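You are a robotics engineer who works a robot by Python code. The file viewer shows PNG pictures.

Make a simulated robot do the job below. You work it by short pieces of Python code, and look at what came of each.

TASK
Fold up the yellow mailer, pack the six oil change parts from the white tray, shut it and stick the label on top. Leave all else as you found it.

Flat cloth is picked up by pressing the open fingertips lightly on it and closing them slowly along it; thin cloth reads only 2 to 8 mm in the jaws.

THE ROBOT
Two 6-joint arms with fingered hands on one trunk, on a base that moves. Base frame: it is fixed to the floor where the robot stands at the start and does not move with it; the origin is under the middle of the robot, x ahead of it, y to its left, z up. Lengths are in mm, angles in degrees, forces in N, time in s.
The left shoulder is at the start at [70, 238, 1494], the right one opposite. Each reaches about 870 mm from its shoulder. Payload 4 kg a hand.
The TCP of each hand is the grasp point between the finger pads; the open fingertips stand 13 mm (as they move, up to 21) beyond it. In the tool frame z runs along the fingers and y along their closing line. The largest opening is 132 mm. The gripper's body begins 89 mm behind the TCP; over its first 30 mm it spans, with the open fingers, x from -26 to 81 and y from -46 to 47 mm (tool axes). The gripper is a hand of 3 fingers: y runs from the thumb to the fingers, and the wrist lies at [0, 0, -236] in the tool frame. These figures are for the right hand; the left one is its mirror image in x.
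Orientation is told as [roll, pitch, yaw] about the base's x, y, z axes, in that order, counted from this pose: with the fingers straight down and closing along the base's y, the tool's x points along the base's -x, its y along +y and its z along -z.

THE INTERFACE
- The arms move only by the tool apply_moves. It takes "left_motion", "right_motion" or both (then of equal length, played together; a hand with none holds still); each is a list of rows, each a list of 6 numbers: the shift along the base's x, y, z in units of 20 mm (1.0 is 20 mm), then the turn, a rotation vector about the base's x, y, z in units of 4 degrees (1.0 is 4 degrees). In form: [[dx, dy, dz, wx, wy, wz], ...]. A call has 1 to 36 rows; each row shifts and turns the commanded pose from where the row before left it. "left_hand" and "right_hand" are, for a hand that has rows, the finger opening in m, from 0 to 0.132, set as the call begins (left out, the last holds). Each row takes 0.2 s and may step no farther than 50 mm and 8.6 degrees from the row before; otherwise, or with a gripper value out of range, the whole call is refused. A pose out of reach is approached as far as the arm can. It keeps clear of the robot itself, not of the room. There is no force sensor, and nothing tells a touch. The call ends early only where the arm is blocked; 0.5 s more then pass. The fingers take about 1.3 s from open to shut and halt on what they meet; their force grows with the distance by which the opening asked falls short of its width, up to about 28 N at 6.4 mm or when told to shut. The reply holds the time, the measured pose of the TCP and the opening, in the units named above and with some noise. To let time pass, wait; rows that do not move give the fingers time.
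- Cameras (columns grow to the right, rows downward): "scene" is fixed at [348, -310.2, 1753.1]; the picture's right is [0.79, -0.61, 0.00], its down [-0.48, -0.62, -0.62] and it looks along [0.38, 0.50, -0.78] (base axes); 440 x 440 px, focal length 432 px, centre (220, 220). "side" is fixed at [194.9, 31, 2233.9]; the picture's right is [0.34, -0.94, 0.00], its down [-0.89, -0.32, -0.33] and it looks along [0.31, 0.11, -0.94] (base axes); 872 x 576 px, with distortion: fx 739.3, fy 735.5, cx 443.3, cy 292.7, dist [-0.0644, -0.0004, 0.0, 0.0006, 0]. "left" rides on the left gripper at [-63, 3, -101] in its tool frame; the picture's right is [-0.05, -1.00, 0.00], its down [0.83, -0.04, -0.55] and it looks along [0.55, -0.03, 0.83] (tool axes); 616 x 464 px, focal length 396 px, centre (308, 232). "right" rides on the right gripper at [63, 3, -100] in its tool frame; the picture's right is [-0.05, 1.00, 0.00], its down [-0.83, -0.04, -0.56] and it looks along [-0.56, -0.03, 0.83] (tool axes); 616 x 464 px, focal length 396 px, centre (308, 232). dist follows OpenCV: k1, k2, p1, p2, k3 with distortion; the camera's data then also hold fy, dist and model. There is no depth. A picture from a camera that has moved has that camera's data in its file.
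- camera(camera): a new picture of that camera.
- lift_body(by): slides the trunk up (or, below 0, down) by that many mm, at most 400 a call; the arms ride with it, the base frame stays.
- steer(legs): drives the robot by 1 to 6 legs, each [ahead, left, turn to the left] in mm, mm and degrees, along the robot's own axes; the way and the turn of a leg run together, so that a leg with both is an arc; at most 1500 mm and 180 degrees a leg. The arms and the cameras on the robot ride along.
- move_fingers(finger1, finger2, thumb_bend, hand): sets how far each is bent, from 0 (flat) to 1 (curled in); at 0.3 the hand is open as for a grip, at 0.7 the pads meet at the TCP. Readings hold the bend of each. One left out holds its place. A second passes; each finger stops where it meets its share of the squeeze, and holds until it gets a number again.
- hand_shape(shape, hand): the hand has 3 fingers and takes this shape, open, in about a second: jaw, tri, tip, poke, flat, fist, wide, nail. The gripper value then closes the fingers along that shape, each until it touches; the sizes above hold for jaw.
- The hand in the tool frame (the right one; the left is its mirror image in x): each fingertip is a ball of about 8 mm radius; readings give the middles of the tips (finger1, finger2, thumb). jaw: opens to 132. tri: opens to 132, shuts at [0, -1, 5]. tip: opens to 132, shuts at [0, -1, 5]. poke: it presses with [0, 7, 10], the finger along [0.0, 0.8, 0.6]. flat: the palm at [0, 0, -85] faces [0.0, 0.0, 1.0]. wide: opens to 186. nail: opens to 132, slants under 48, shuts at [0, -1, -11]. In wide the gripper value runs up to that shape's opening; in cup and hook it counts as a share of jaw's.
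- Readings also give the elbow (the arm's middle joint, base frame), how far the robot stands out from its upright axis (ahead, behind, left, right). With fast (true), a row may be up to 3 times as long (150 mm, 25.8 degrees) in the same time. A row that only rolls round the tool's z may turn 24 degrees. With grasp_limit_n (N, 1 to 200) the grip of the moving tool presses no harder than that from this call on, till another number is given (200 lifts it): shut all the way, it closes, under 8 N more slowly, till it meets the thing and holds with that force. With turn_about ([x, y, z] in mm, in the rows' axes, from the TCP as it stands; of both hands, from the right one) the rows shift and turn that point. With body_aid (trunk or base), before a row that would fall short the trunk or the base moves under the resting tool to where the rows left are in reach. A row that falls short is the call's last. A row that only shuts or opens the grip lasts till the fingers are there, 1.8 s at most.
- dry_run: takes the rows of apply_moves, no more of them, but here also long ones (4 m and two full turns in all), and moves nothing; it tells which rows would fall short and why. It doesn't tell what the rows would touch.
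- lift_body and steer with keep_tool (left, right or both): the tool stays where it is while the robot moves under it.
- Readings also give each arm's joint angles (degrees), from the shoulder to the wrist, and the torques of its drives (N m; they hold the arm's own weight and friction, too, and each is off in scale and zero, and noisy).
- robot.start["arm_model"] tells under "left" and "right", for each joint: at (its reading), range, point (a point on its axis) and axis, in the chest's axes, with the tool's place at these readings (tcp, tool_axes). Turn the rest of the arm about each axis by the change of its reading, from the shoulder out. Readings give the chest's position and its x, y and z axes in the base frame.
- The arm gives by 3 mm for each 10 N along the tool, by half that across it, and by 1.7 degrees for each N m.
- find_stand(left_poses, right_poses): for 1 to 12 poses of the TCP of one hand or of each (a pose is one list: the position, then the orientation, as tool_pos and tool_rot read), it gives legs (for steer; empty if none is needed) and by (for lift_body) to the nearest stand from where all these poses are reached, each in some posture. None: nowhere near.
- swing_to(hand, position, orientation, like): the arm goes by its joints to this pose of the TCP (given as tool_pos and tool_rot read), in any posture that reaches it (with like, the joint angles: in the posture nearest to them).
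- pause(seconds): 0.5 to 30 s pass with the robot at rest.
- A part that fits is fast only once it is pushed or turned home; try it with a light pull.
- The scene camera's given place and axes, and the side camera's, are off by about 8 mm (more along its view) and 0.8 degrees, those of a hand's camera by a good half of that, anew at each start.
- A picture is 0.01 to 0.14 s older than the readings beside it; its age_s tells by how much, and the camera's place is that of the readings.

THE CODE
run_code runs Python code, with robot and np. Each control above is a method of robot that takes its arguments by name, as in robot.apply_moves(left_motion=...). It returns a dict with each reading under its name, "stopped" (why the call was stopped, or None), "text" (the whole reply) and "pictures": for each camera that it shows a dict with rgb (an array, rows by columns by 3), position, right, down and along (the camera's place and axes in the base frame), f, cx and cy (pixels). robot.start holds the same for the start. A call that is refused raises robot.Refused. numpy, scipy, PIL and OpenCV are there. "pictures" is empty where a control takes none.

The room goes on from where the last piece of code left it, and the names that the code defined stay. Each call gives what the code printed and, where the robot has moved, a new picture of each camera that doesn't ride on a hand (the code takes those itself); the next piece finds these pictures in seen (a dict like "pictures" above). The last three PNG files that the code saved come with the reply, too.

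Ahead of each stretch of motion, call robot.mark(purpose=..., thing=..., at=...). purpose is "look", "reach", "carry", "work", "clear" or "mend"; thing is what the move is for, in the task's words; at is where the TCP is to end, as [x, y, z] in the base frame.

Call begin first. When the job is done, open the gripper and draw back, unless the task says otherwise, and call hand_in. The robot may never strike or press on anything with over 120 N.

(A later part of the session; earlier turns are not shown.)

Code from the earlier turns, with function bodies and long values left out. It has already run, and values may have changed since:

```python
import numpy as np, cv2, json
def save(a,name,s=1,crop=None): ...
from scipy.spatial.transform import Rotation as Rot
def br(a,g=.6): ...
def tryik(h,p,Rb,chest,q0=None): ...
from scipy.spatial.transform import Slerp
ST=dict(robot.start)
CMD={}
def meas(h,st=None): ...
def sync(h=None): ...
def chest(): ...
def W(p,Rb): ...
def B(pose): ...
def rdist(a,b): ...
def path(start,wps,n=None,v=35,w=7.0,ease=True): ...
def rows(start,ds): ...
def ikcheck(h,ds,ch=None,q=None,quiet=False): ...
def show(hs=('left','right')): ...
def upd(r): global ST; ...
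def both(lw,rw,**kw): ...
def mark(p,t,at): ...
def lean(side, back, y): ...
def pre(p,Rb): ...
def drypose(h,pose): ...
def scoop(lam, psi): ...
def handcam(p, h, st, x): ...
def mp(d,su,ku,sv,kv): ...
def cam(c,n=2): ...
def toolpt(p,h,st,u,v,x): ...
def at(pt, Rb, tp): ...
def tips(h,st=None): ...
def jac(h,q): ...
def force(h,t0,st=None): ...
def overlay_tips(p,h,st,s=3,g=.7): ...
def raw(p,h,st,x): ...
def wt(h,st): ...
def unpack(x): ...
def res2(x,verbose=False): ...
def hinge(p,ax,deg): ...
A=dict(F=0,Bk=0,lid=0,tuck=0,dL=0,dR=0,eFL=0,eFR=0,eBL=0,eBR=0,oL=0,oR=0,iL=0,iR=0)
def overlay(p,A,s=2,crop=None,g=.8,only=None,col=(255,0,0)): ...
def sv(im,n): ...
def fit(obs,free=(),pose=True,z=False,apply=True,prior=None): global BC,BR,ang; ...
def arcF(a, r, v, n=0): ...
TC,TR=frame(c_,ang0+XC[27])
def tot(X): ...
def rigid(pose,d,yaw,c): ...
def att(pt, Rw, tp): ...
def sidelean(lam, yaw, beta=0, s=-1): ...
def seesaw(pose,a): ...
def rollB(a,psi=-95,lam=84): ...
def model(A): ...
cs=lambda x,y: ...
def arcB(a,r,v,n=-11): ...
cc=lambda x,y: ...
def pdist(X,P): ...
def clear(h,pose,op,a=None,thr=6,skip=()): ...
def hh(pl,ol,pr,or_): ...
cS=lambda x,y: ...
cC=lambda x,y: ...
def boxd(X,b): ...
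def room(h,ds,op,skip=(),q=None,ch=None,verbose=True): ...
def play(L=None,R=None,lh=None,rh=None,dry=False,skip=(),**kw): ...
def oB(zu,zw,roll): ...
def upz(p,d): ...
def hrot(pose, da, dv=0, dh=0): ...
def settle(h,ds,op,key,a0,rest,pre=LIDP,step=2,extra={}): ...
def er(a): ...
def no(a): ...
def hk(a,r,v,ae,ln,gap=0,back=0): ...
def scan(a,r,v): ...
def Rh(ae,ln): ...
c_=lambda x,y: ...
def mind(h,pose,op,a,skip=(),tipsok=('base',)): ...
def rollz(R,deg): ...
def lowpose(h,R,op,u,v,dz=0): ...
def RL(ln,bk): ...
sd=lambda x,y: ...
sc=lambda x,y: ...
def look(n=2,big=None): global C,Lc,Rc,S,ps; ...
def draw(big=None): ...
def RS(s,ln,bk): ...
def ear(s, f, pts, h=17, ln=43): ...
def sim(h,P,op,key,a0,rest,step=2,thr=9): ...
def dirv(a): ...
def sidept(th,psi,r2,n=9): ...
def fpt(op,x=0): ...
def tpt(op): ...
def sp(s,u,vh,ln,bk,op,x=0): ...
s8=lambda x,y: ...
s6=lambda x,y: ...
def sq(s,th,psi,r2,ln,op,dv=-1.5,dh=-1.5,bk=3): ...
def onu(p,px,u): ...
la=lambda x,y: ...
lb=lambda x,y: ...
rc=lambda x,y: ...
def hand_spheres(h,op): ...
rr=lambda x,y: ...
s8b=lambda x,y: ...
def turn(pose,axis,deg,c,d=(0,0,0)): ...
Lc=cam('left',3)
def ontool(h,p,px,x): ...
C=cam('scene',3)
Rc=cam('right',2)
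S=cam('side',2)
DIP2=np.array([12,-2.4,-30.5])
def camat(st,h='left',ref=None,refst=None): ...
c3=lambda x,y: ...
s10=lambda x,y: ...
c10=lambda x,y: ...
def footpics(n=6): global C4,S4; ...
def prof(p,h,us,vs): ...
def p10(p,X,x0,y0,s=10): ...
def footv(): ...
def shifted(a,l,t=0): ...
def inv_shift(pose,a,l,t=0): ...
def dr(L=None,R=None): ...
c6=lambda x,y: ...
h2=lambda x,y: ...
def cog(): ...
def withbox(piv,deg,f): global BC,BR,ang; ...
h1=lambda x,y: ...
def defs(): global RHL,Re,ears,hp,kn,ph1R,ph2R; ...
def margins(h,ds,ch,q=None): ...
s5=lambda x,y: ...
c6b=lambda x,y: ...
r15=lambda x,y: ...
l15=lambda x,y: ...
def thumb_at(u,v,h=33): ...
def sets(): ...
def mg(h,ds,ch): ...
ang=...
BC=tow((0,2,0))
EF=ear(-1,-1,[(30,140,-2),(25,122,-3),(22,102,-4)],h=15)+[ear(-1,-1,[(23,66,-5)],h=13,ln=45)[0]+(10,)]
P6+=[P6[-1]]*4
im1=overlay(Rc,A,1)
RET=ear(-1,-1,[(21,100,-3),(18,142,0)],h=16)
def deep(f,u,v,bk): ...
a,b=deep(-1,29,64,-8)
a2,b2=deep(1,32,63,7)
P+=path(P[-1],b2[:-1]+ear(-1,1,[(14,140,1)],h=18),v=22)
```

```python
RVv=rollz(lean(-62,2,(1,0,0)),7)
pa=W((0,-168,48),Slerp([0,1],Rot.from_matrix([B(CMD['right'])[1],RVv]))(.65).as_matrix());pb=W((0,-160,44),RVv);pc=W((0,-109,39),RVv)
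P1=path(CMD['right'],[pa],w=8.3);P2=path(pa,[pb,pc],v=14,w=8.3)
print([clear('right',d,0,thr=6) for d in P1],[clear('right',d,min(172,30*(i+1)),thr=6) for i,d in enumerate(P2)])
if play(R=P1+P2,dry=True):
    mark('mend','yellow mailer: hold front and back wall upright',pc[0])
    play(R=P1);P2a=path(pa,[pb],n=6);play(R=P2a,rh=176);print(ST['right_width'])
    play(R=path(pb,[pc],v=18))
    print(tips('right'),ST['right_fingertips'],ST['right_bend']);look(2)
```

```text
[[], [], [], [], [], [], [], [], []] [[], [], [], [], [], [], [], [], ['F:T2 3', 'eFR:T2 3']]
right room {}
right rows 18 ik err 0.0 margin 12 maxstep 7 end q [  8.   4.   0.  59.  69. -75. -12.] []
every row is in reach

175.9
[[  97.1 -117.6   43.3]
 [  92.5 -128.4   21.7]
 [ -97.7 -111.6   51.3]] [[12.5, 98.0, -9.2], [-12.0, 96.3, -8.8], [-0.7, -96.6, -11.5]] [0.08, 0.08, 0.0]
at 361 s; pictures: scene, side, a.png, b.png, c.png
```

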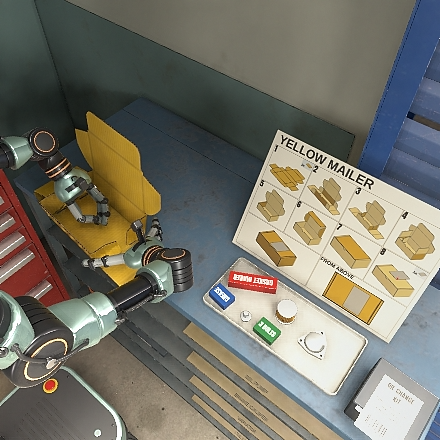

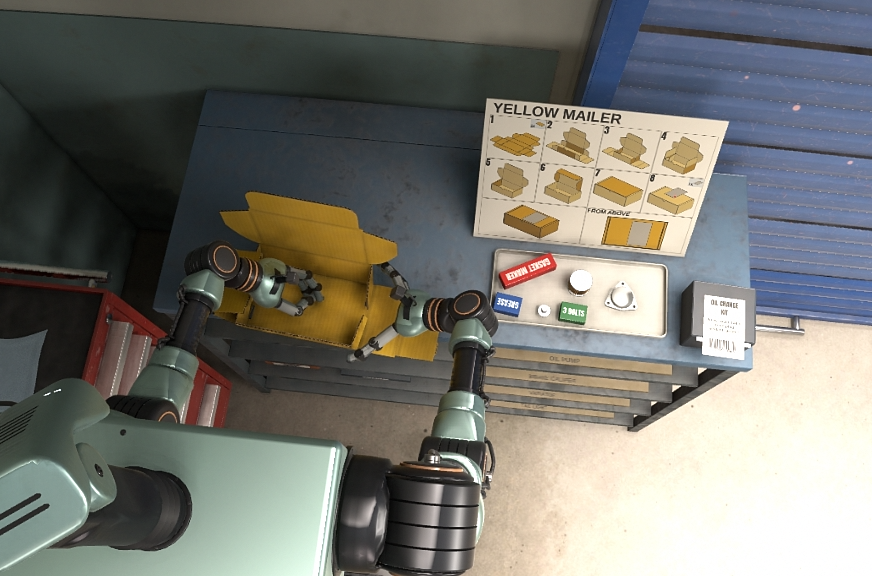

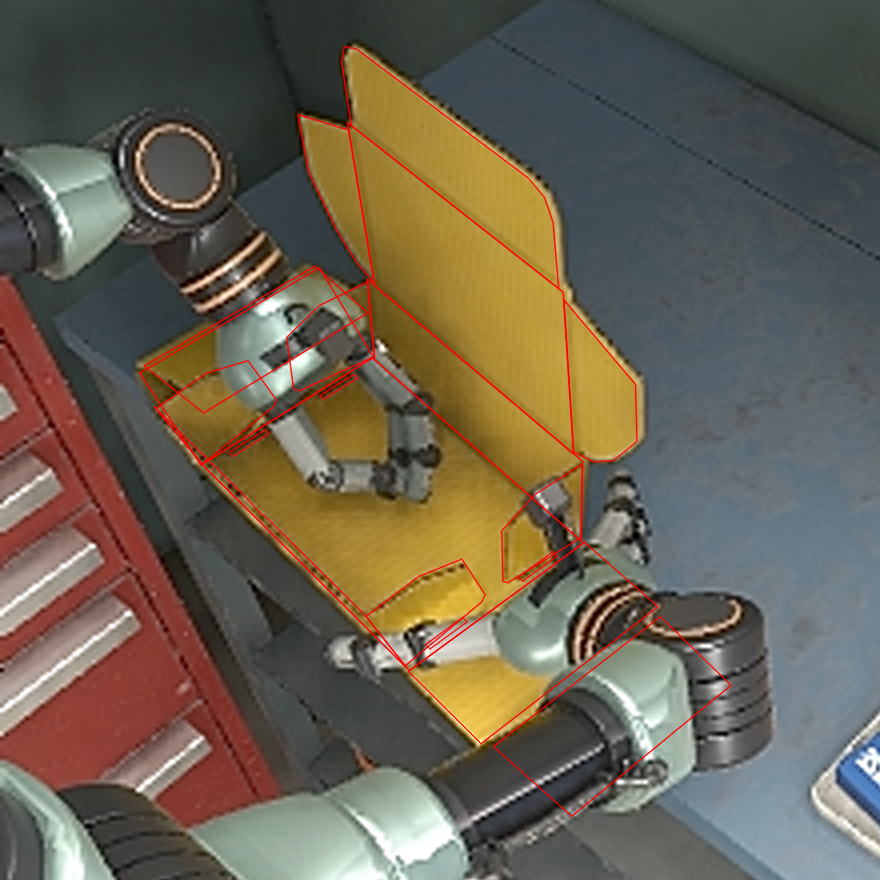

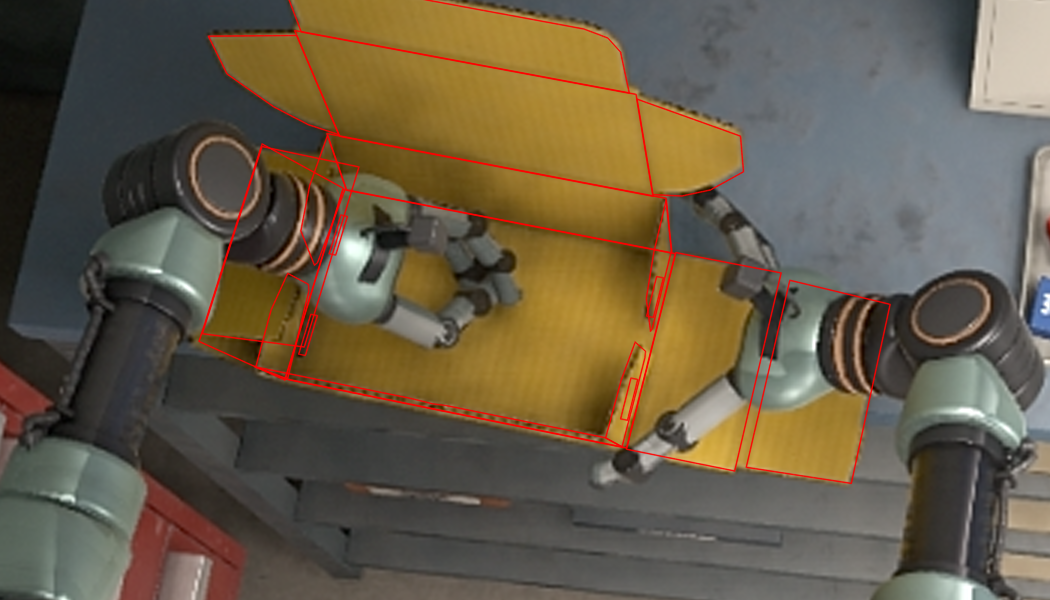

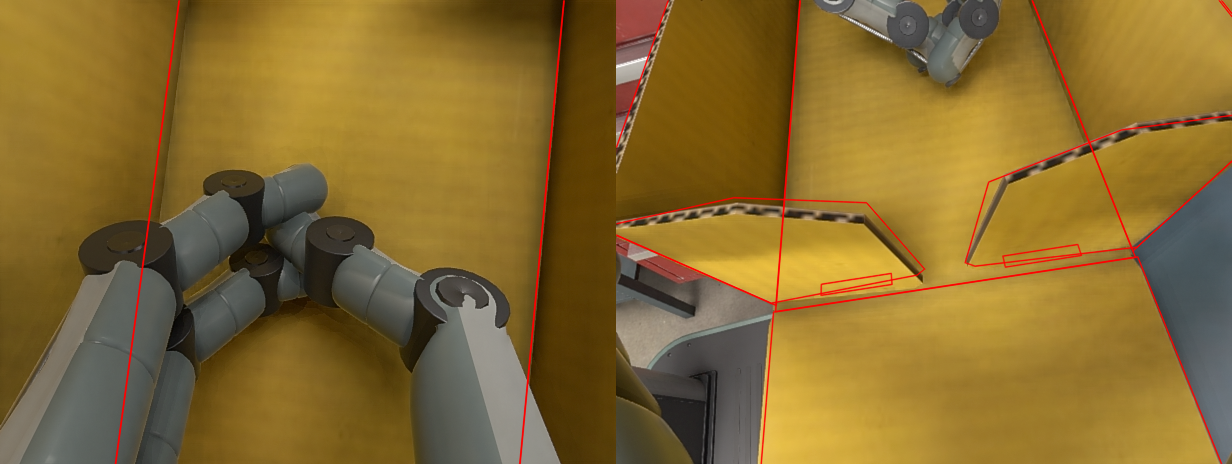

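```python
pd=W((0,-104,39),RVv)
play(R=[pd])
r=upd(robot.move_fingers(finger1=0.29,thumb_bend=0.29,hand='right'))
print(tips('right'),ST['right_fingertips'],ST['right_bend']);A.update(F=90,Bk=90,lid=6);look(2)
```

```text
[[  73.   -98.7   40.8]
 [  93.2 -124.6   24.4]
 [ -76.9  -95.3   45.8]] [[12.0, 72.9, 6.1], [-12.0, 96.3, -8.8], [0.2, -76.7, 4.1]] [0.31, 0.08, 0.16]
at 363 s; pictures: scene, side, a.png, b.png, c.png
```

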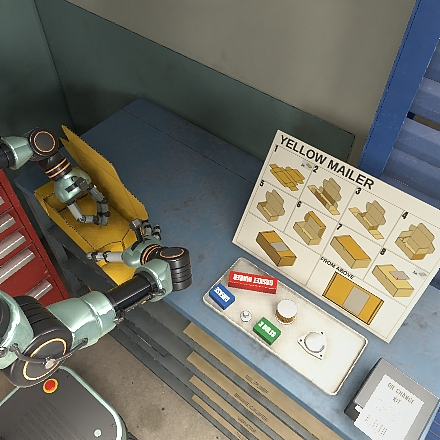

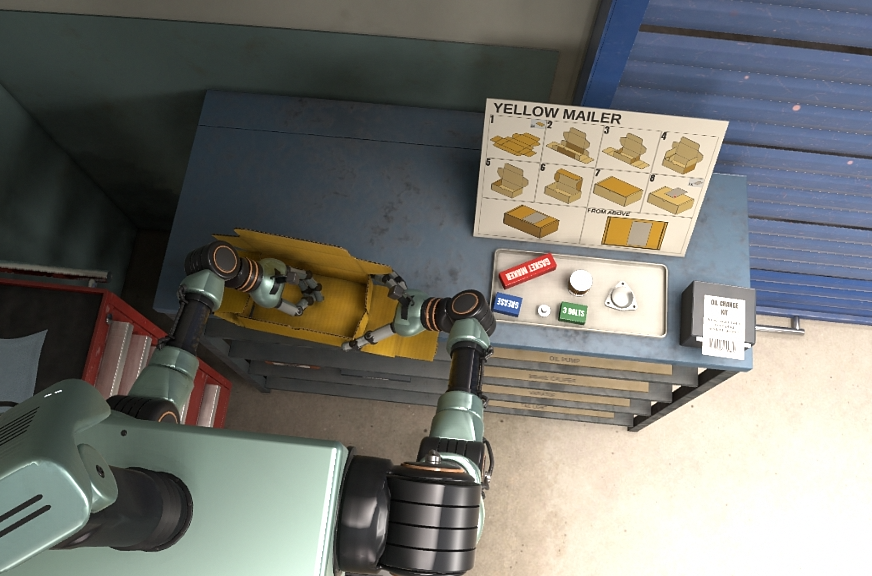

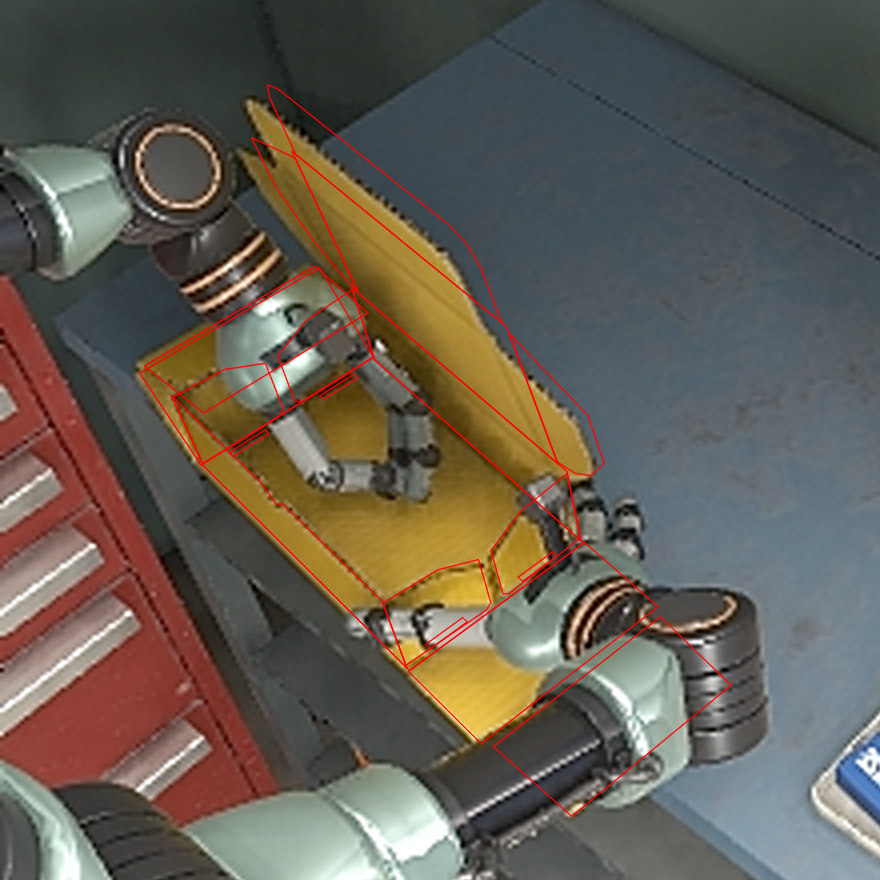

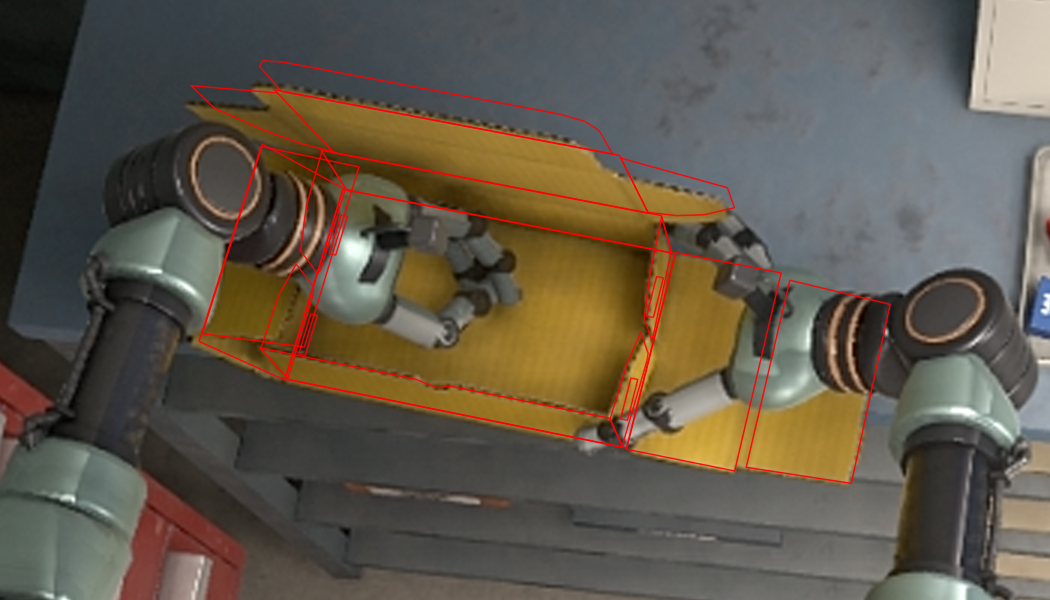

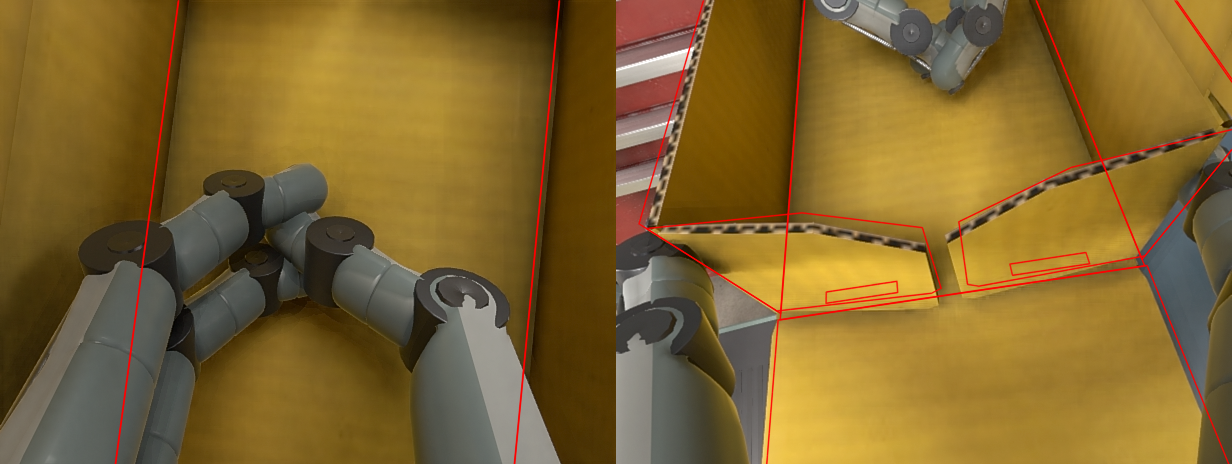

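```python
A.update(F=91,Bk=91,lid=12,oL=53,iL=120,eFR=85,eBR=85)
r=upd(robot.move_fingers(finger1=0.275,hand='right'))
Rh0=B(CMD['left'])[1];Rk=RS(1,20,14)
m1=W((-8,12,72),lean(36,11,(1,0,0)))
m2=W((-16,70,122),Slerp([0,1],Rot.from_matrix([Rh0,Rk]))(.6).as_matrix());m3=W((-6,104,122),Rk)
P1=path(CMD['left'],[m1,m2],v=24,w=8.3);P2=path(m2,[m3],n=6,w=8.3)
print([clear('left',d,0,thr=7) for d in P1[2:]],[clear('left',d,min(120,22*(i+1)),thr=7) for i,d in enumerate(P2)])
if play(L=P1+P2,dry=True):
    mark('mend','left inner wall of the mailer',m3[0])
    play(L=P1);play(L=P2,lh=90)
    r=upd(robot.move_fingers(finger1=0.5,finger2=1.0,thumb_bend=0.22,hand='left'))
    print(ST['left_fingertips'],tips('left'),tips('right'));look(3)
```

```text
[[], [], [], [], [], [], [], [], [], []] [[], [], [], [], [], []]
left room {}
left rows 18 ik err 0.0 margin 3 maxstep 8 end q [  2.  -1.   0. 102.  20. -92. -96.] []
every row is in reach

[[-12.2, 40.7, 5.2], [12.0, -4.7, -10.4], [0.3, -73.9, 4.0]] [[-20.7  63.4 128.4]
 [  3.1 111.3 133.6]
 [  0.7 171.6  94.8]] [[  74.9  -97.1   37.3]
 [  94.  -123.3   21.9]
 [ -77.9  -94.6   43.6]]
at 371 s; pictures: scene, side, a.png, b.png, c.png
```

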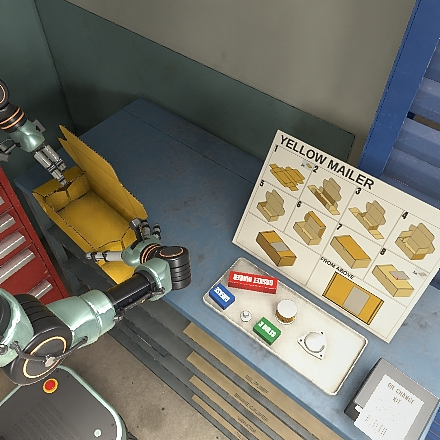

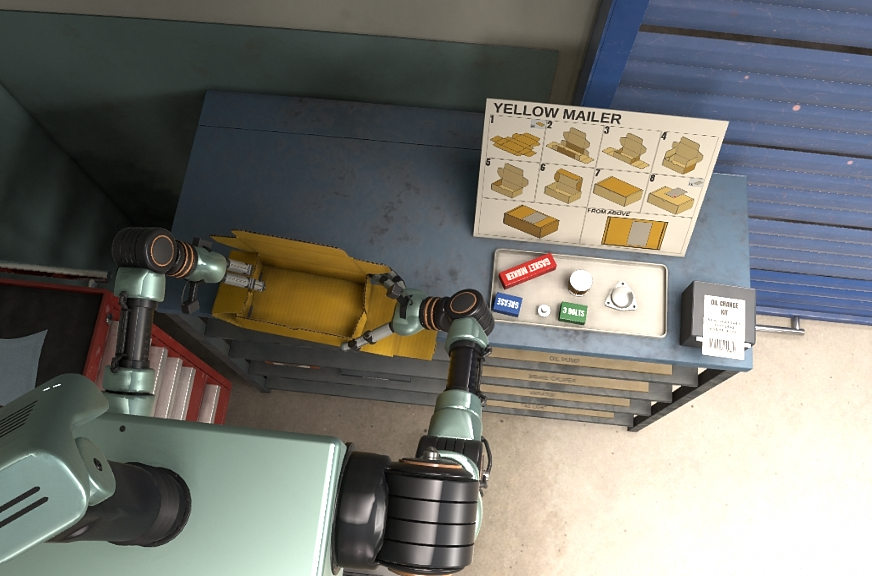

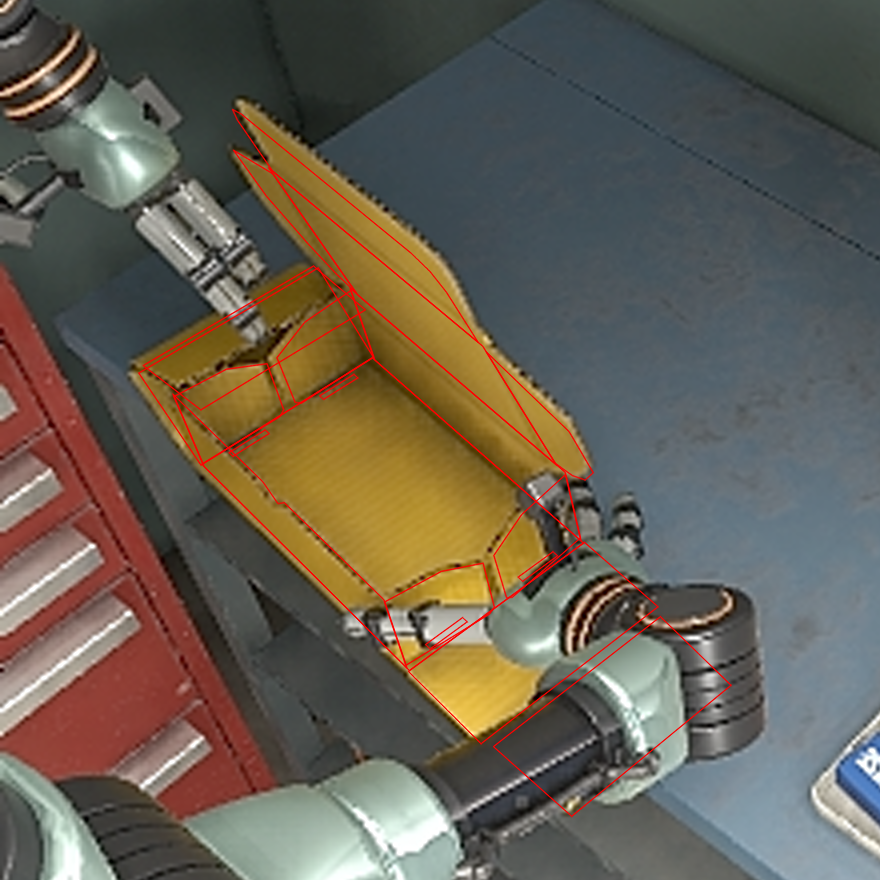

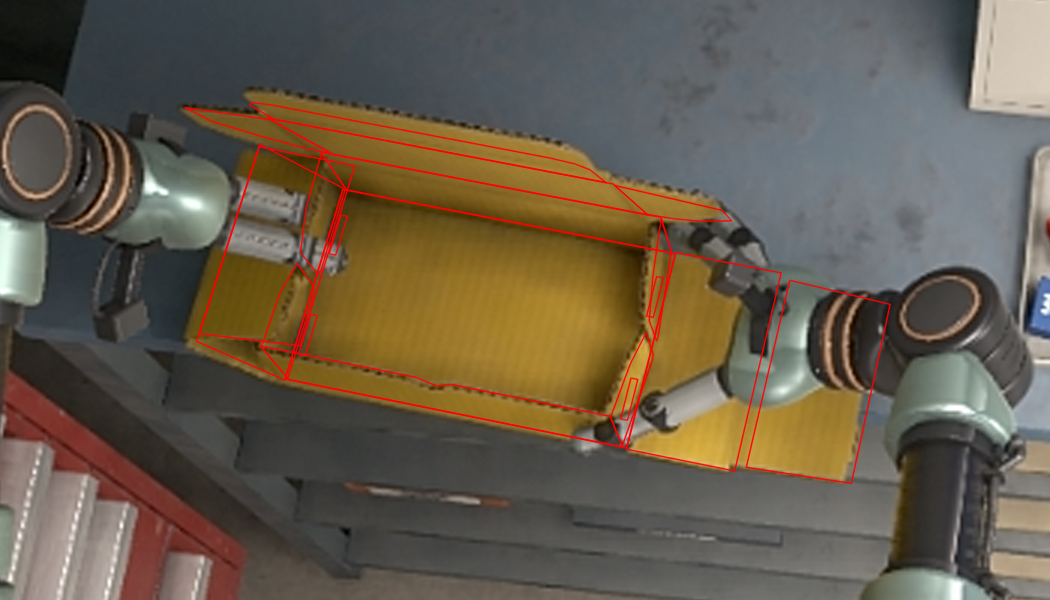

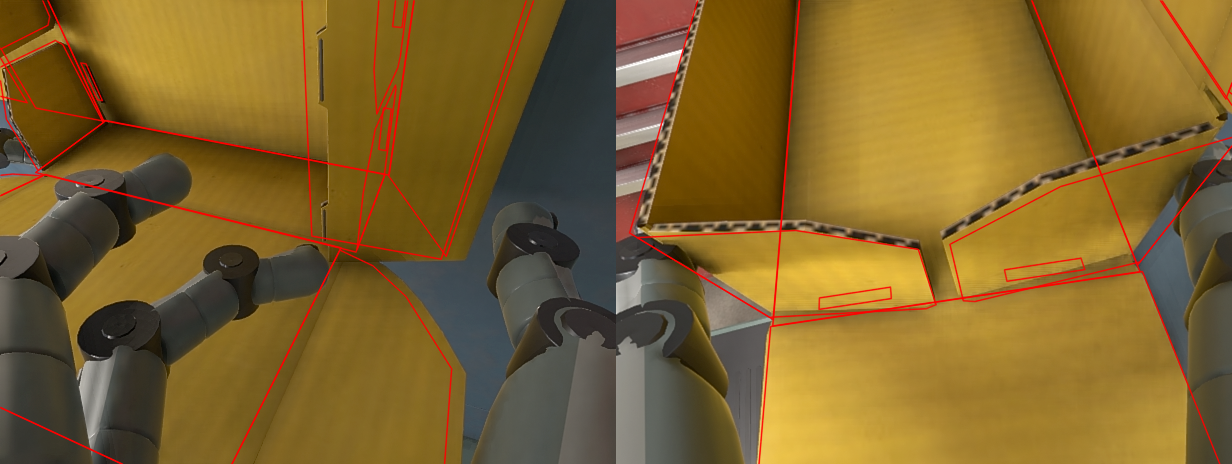

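```python
rr=lambda x,y:(x-616,y)
fit([(S,'F',(-136.2,-110.3),sd(609,414)),(S,'oR',(-67.5,-182.9),sd(734,470)),(S,'iR',(-60.6,-254),sd(847,481)),(S,'iR',(60.6,-254),sd(887,305)),(S,'oL',(-67.5,182.9),sd(187,339)),(S,'dL',(237.6,162),sd(183,105)),
(Lc,'base',(66.7,-112.8),(104,120)),(Lc,'oL',(67.5,182.9),(464,261)),(Lc,'iL',(60.6,254),(329,257)),(Lc,'lid',(135.8,102),(337,250)),
(Rc,'base',(-66.7,-112.8),rr(772,320)),(Rc,'F',(-136.2,-110.3),rr(642,228)),(Rc,'eFR',(-117.7,-172.4),rr(919,245)),(Rc,'eBR',(117.7,-172.4),rr(943,236)),(Rc,'Bk',(136.2,-110.3),rr(1222,120)),(C,'oL',(-67.5,182.9),sc(132,367))],free=('F','Bk','lid','eFR','eBR','oL','iL'))
print('table',tot(BC),'yaw vs table',ang-np.degrees(np.arctan2(TR[1,0],TR[0,0])))
M,_=model(A);print(M['oL'].round(),M['iL'].round());draw()
RPs=RS(1,17,14);k0=at((8,110,94),RPs,DIP2);print(B(k0)[0],margins('left',[k0,at((8,108,80),RPs,DIP2),at((8,105.5,65),RS(1,14,14),DIP2)],chest()))
```

```text
F (-136.2, -110.3) [-0.8 -0.6]; oR (-67.5, -182.9) [-1.2  0. ]; iR (-60.6, -254) [-1.2  0.3]; iR (60.6, -254) [-1.4 -0.7]; oL (-67.5, 182.9) [0.2 0.5]; dL (237.6, 162) [-0.6 -0.1]; base (66.7, -112.8) [1. 0.]; oL (67.5, 182.9) [-4. -7.]; iL (60.6, 254) [ 0.6 -0.1]; lid (135.8, 102) [ 7.8 -5.5]; base (-66.7, -112.8) [ 0.4 -0.4]; F (-136.2, -110.3) [-2.2 -5.7]; eFR (-117.7, -172.4) [ 4.1 -0. ]; eBR (117.7, -172.4) [-3.6  0.2]; Bk (136.2, -110.3) [2.5 1.8]; oL (-67.5, 182.9) [0.6 1. ]; 
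shift [-0.1  2.3 -0.   0. ] {'F': 92.7, 'Bk': 93.4, 'lid': 7.4, 'eFR': 84.6, 'eBR': 86.6, 'oL': 48.1, 'iL': 111.5}
table [-133.3   21.     0. ] yaw vs table -5.566198955358649
[[-68. 113.   0.]
 [-68. 160.  52.]
 [ 68. 160.  52.]
 [ 68. 113.   0.]] [[-64. 158.  59.]
 [-61.  95.  82.]
 [ 61.  95.  82.]
 [ 64. 158.  59.]]
[ 3.3 99.  63.4] [np.float64(5.8), np.float64(5.6), np.float64(3.8)]
at 371 s; pictures: a.png, b.png, c.png
```

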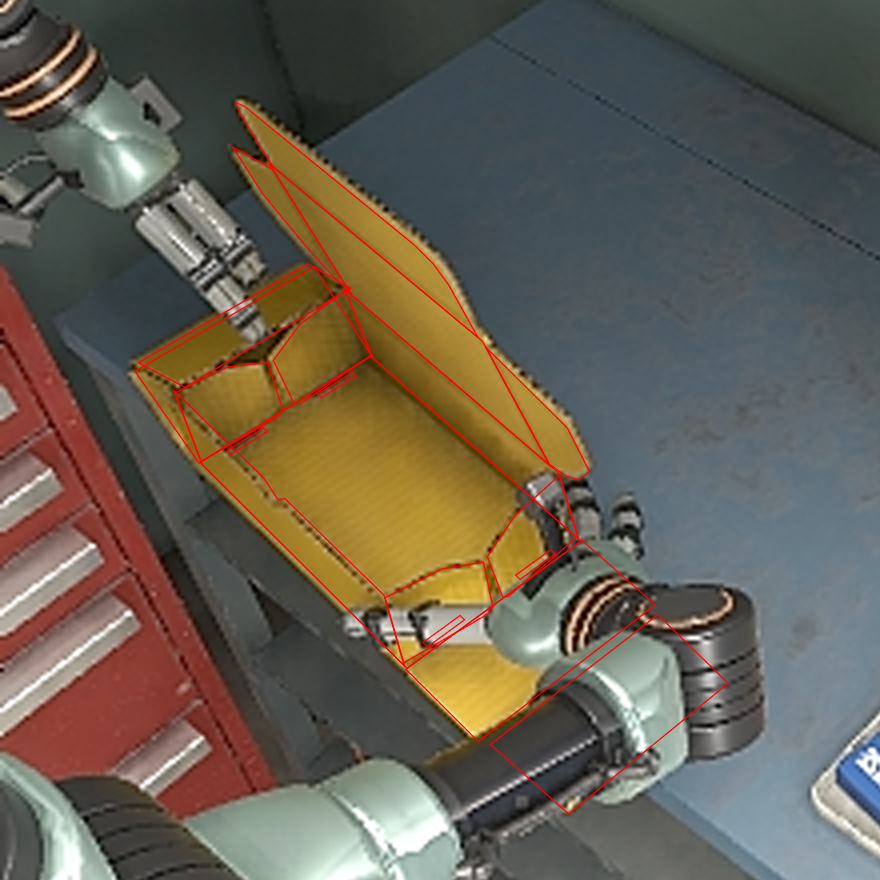

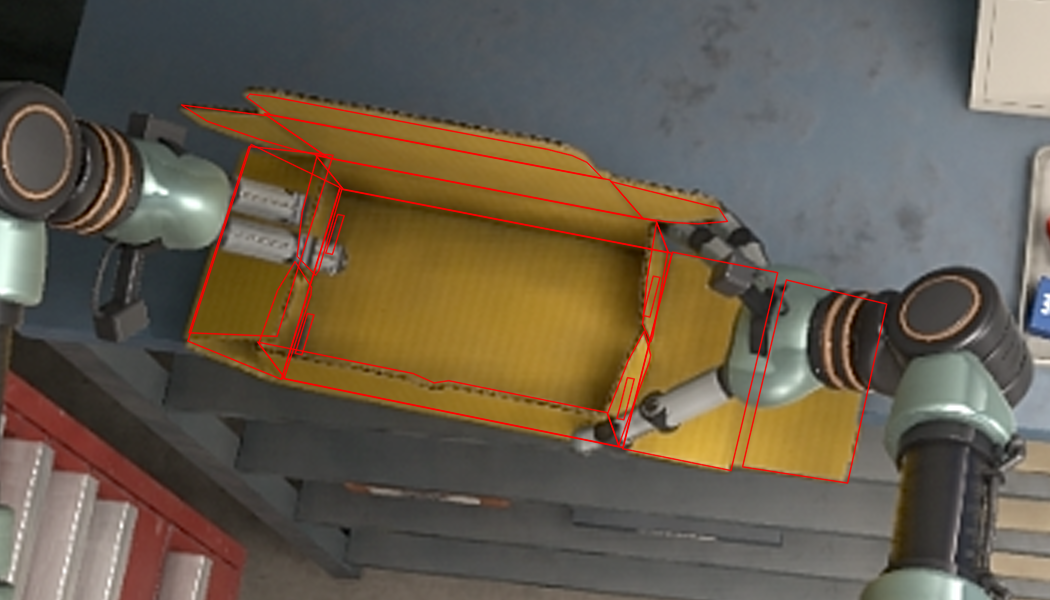

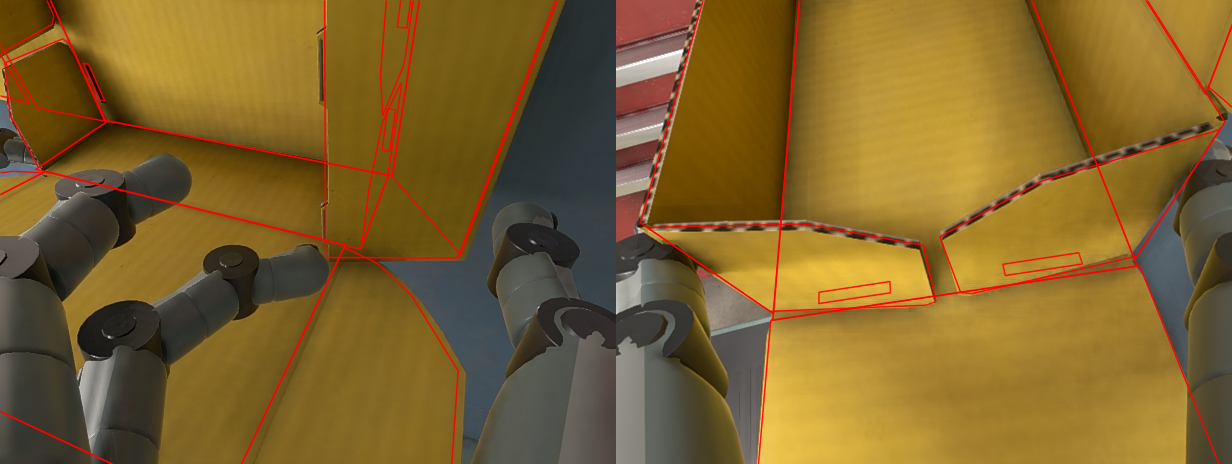

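```python
r=upd(robot.move_fingers(finger1=0.268,thumb_bend=0.275,hand='right'))
r=upd(robot.move_fingers(finger1=0.32,hand='left'));print(ST['left_fingertips'])
k0=at((8,110,89),RPs,DIP2)
P=path(CMD['left'],[at((8,124,118),RS(1,19,14),DIP2),at((8,122,95),RS(1,18,14),DIP2),k0],v=14)
mark('mend','left inner wall of the mailer',k0[0]);play(L=P)
tl0=np.array(ST['left_joint torques'])
r=upd(robot.move_fingers(thumb_bend=0.57,hand='left'));r=upd(robot.pause(seconds=0.6))
A.update(oL=86,iL=112,F=91,Bk=91);look(2);show();print(tips('left'),ST['left_bend'],tips('right'))
```

```text
[[-12.0, 68.9, 6.3], [12.3, -22.0, -44.3], [-1.0, -84.3, 0.4]]
left box pos [ 2.1 98.  59.6] meas-cmd [-1.1 -1.   1.2] rot dev [-0.1  0.1 -0.3] w 107.5 fingers q [1.5, -3.7, 0.0, 91.6, 14.6, -81.4, -99.2] tq [6.99, -1.24, -0.07, 6.42, 0.41, 0.02, -0.01]
right box pos [  -0.5 -105.3   37.8] meas-cmd [-0.7  1.  -1.2] rot dev [ 0.  -0.2  0.1] w 142.1 fingers q [7.4, 3.3, 0.0, 60.0, 69.1, -75.1, -11.8] tq [8.36, -0.35, -0.07, 5.01, 0.7, -0.21, -0.03]
[[-13.3  28.3  70.8]
 [  5.5 131.7  97.7]
 [  8.1 144.   35.6]] [0.32, 1.0, 0.32] [[  79.5 -101.1   38.7]
 [  93.6 -125.2   22.1]
 [ -78.2  -98.    44.5]]
at 378 s; pictures: scene, side, a.png, b.png, c.png
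```

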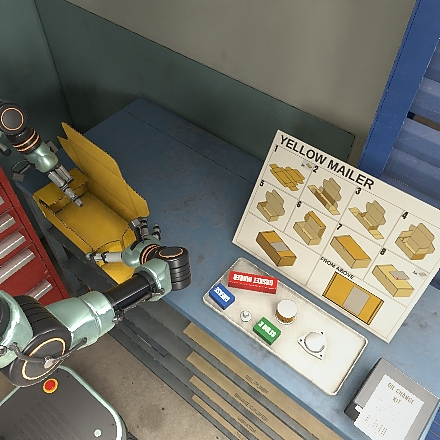

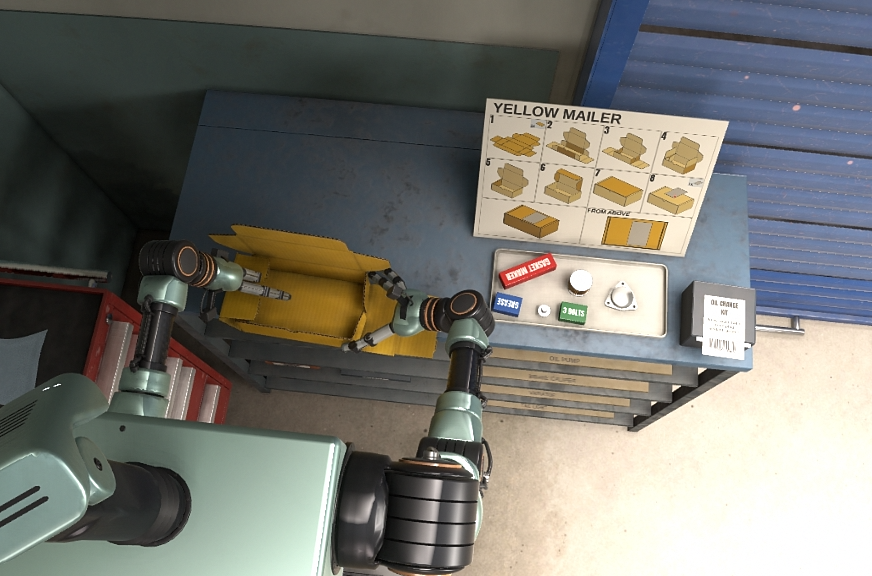

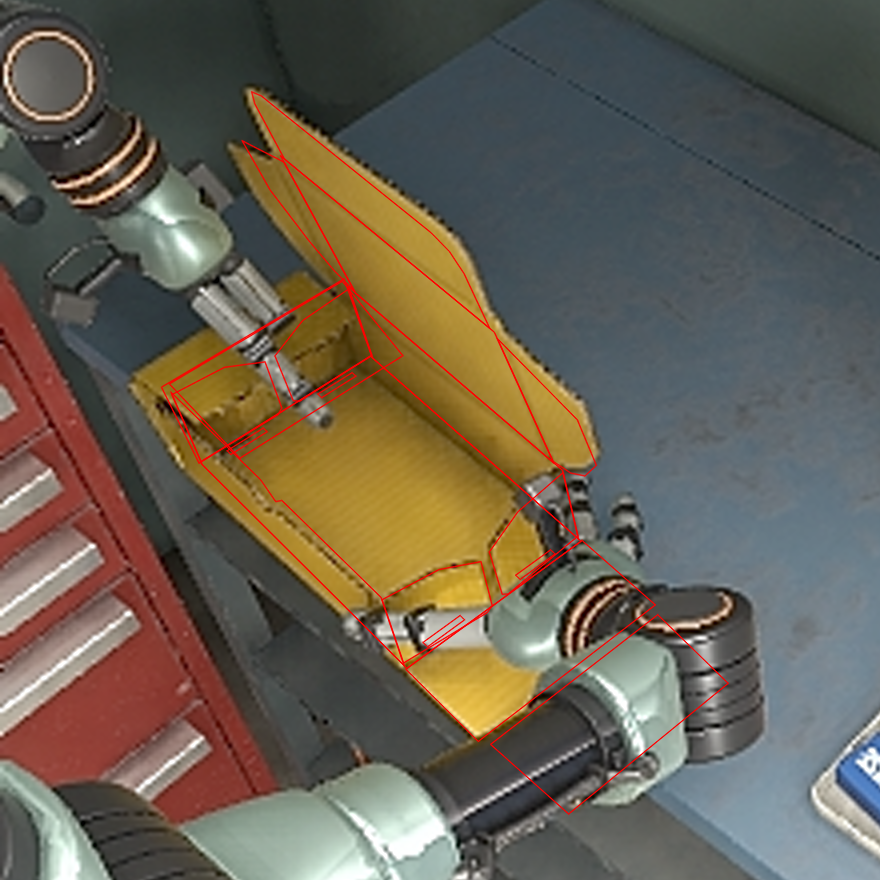

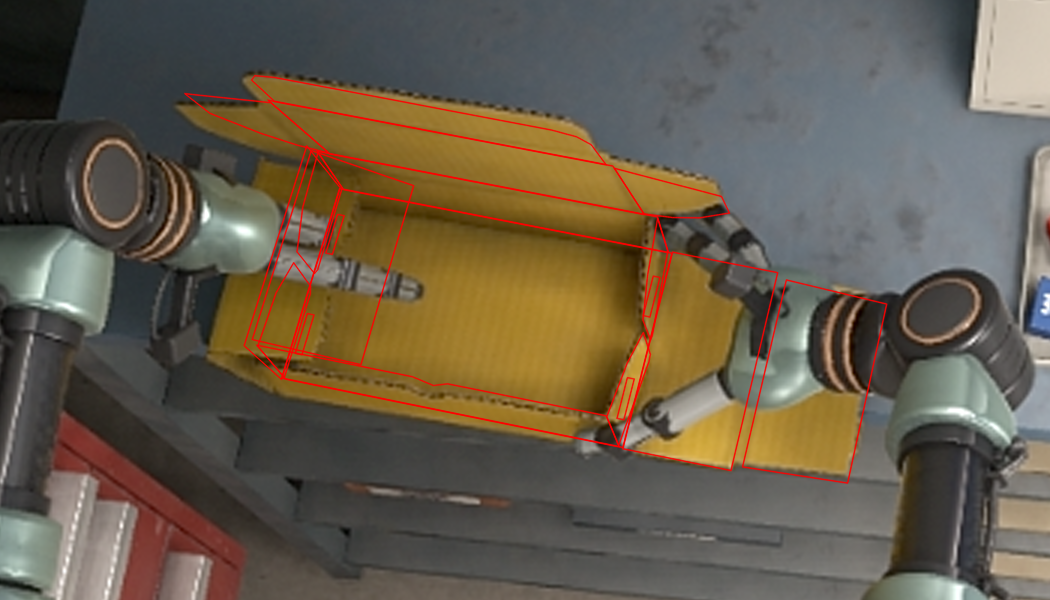

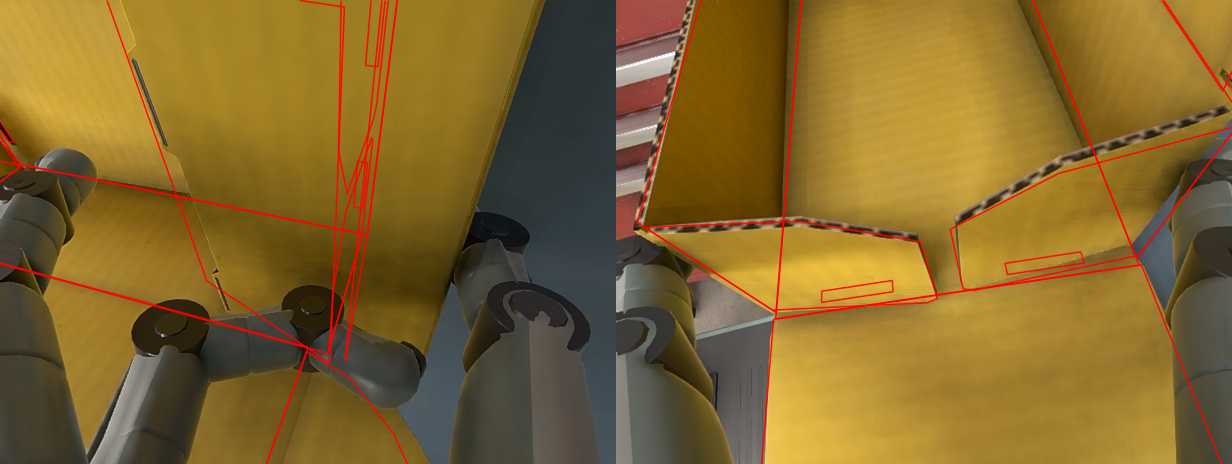

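```python
A.update(oL=62,iL=112);look(3)
fit([(S,'F',(-136.2,-110.3),sd(607,416)),(S,'iR',(-60.6,-254),sd(852,474)),(S,'oR',(-67.5,-182.9),sd(738,466)),(S,'oL',(-67.5,182.9),sd(209,354)),(S,'oL',(67.5,182.9),sd(260,162)),(S,'dL',(237.6,162),sd(176,104)),(S,'base',(-66.7,112.8),sd(277,394)),
(Rc,'base',(-66.7,-112.8),rr(776,315)),(Rc,'F',(-136.2,-110.3),rr(642,225)),(Rc,'eFR',(-117.7,-172.4),rr(918,238)),(Rc,'eBR',(117.7,-172.4),rr(956,218)),(C,'oL',(-67.5,182.9),sc(128,383)),(C,'oL',(67.5,182.9),sc(302,271)),(C,'base',(-66.7,112.8),sc(185,472)),(Lc,'iL',(-18,254),(182,157)),(Lc,'iL',(18,254),(216,271))],free=('F','Bk','lid','eFR','eBR','oL','iL','roll','dz'))
print('table',tot(BC),'yaw vs table',ang-np.degrees(np.arctan2(TR[1,0],TR[0,0])))
M,_=model(A);print(M['oL'].round(),M['iL'].round(),tips('left'));draw();save(br(C['rgb'],.7),'a.png',10,(25,155,115,235))
```

```text
F (-136.2, -110.3) [-0.6  0.4]; iR (-60.6, -254) [-3.  -0.1]; oR (-67.5, -182.9) [-2.8  0.3]; oL (-67.5, 182.9) [-1.  2.]; oL (67.5, 182.9) [-0.1 -1.1]; dL (237.6, 162) [-1.4 -0.2]; base (-66.7, 112.8) [-0.8  0.1]; base (-66.7, -112.8) [0.1 2.1]; F (-136.2, -110.3) [-0.1 -0.1]; eFR (-117.7, -172.4) [ 0.2 -0. ]; eBR (117.7, -172.4) [ 0. -0.]; oL (-67.5, 182.9) [-0.4  0.3]; oL (67.5, 182.9) [0.5 0.2]; base (-66.7, 112.8) [-0.5 -0.3]; iL (-18, 254) [-0.4  2.6]; iL (18, 254) [  0.5 -15.4]; 
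shift [-6.3  4.3  2.7 -0. ] {'F': 91.2, 'Bk': 88.2, 'lid': 8.9, 'eFR': 83.2, 'eBR': 84.8, 'oL': 67.8, 'iL': 107.7, 'roll': 0.6, 'dz': -1.0}
table [-139.1   25.8    0. ] yaw vs table -2.836455251511815
[[-68. 113.   0.]
 [-68. 139.  65.]
 [ 68. 139.  65.]
 [ 68. 113.   0.]] [[-64. 135.  71.]
 [-61.  68.  75.]
 [ 61.  68.  75.]
 [ 64. 135.  71.]] [[ -5.9  24.3  70.8]
 [ 17.9 126.7  97.7]
 [ 21.  138.9  35.6]]
at 378 s; pictures: b.png, c.png, a.png
```

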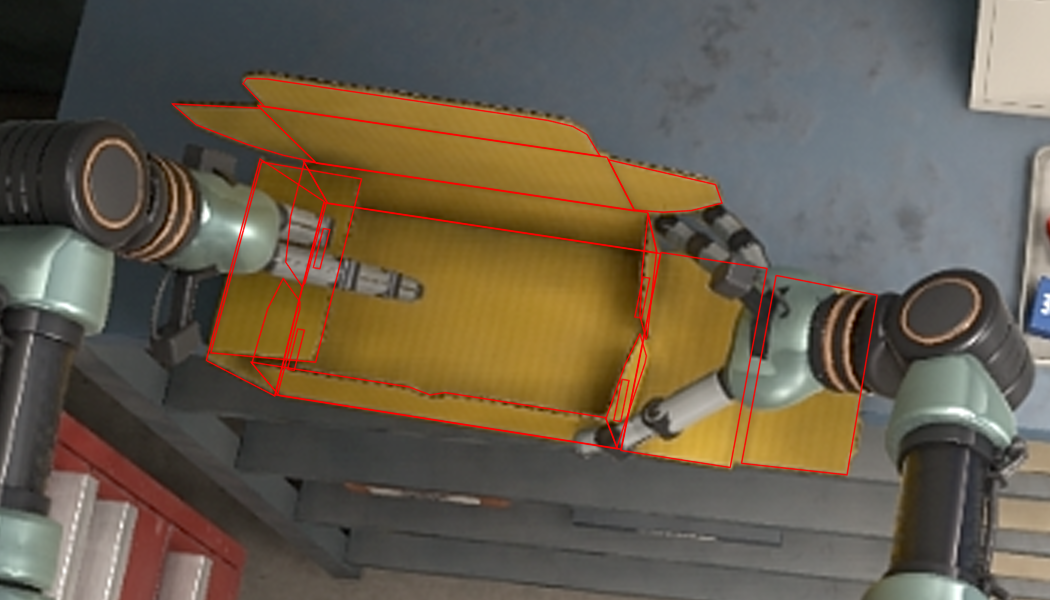

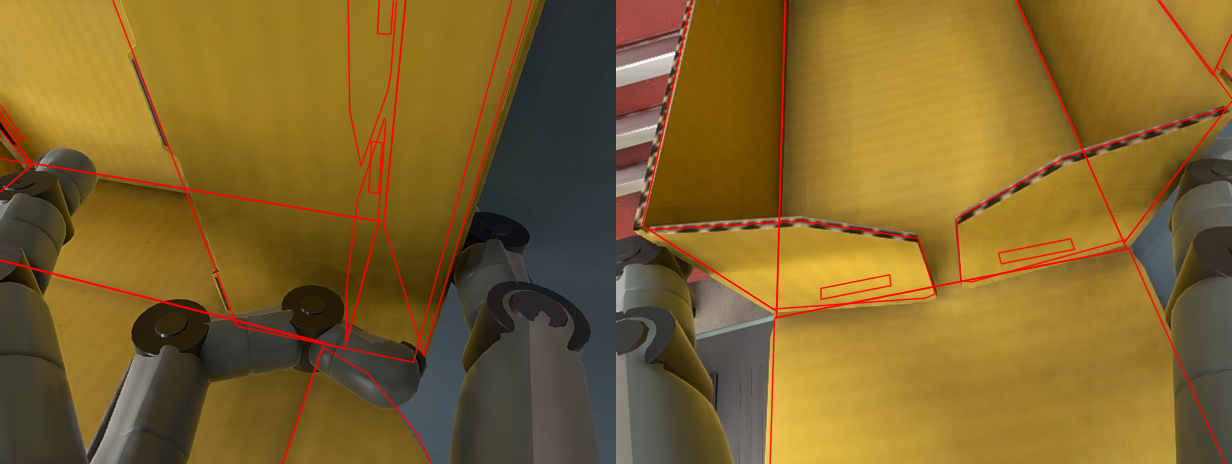

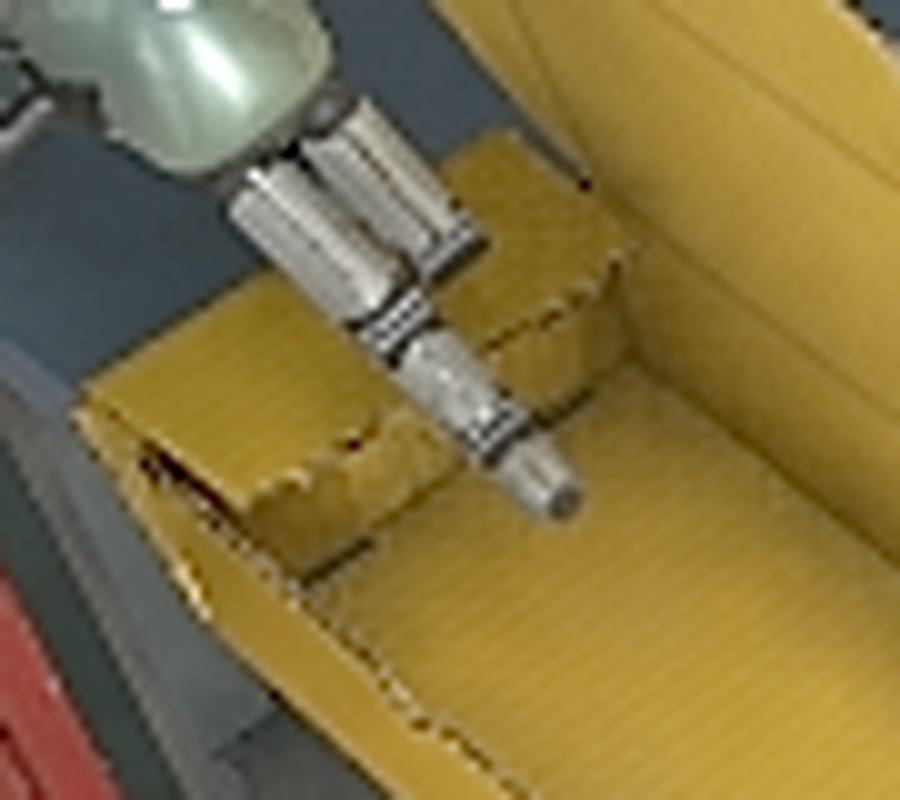

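```python
A.update(roll=0,dz=0)
k0=at((12,108,85),RPs,DIP2)
play(L=path(CMD['left'],[k0],n=3));print(ST['left_fingertips'])
r=upd(robot.move_fingers(thumb_bend=0.585,hand='left'))
A.update(oL=87,iL=112);look(2);show();print(tips('left'),ST['left_bend'],ST['left_fingertips'],tips('right'))
```

```text
[[-12.0, 71.0, 6.0], [12.3, -22.0, -44.3], [0.3, -43.9, 12.6]]
left box pos [ 6.4 95.3 56. ] meas-cmd [-0.8 -1.7  1.6] rot dev [-0.3  0.2 -0.3] w 112.4 fingers q [-0.1, -3.7, 0.0, 92.8, 14.1, -80.4, -96.8] tq [7.09, -0.9, -0.1, 6.56, 0.28, 0.09, -0.03]
right box pos [   0.6 -109.5   37.9] meas-cmd [-0.6  1.2 -1.1] rot dev [ 0.  -0.2  0.2] w 142.2 fingers q [7.5, 3.3, 0.0, 60.0, 69.0, -75.1, -11.7] tq [8.15, -0.03, -0.15, 5.18, 0.65, -0.18, -0.05]
[[ -9.   25.7  67.5]
 [  9.9 129.2  94. ]
 [ 12.5 146.5  34. ]] [0.32, 1.0, 0.33] [[-12.0, 71.0, 6.0], [12.3, -22.0, -44.3], [0.5, -55.6, 7.0]] [[  79.9 -108.9   38.7]
 [  93.6 -133.8   22.2]
 [ -76.7  -98.6   44.7]]
at 380 s; pictures: scene, side, a.png, b.png, c.png
```

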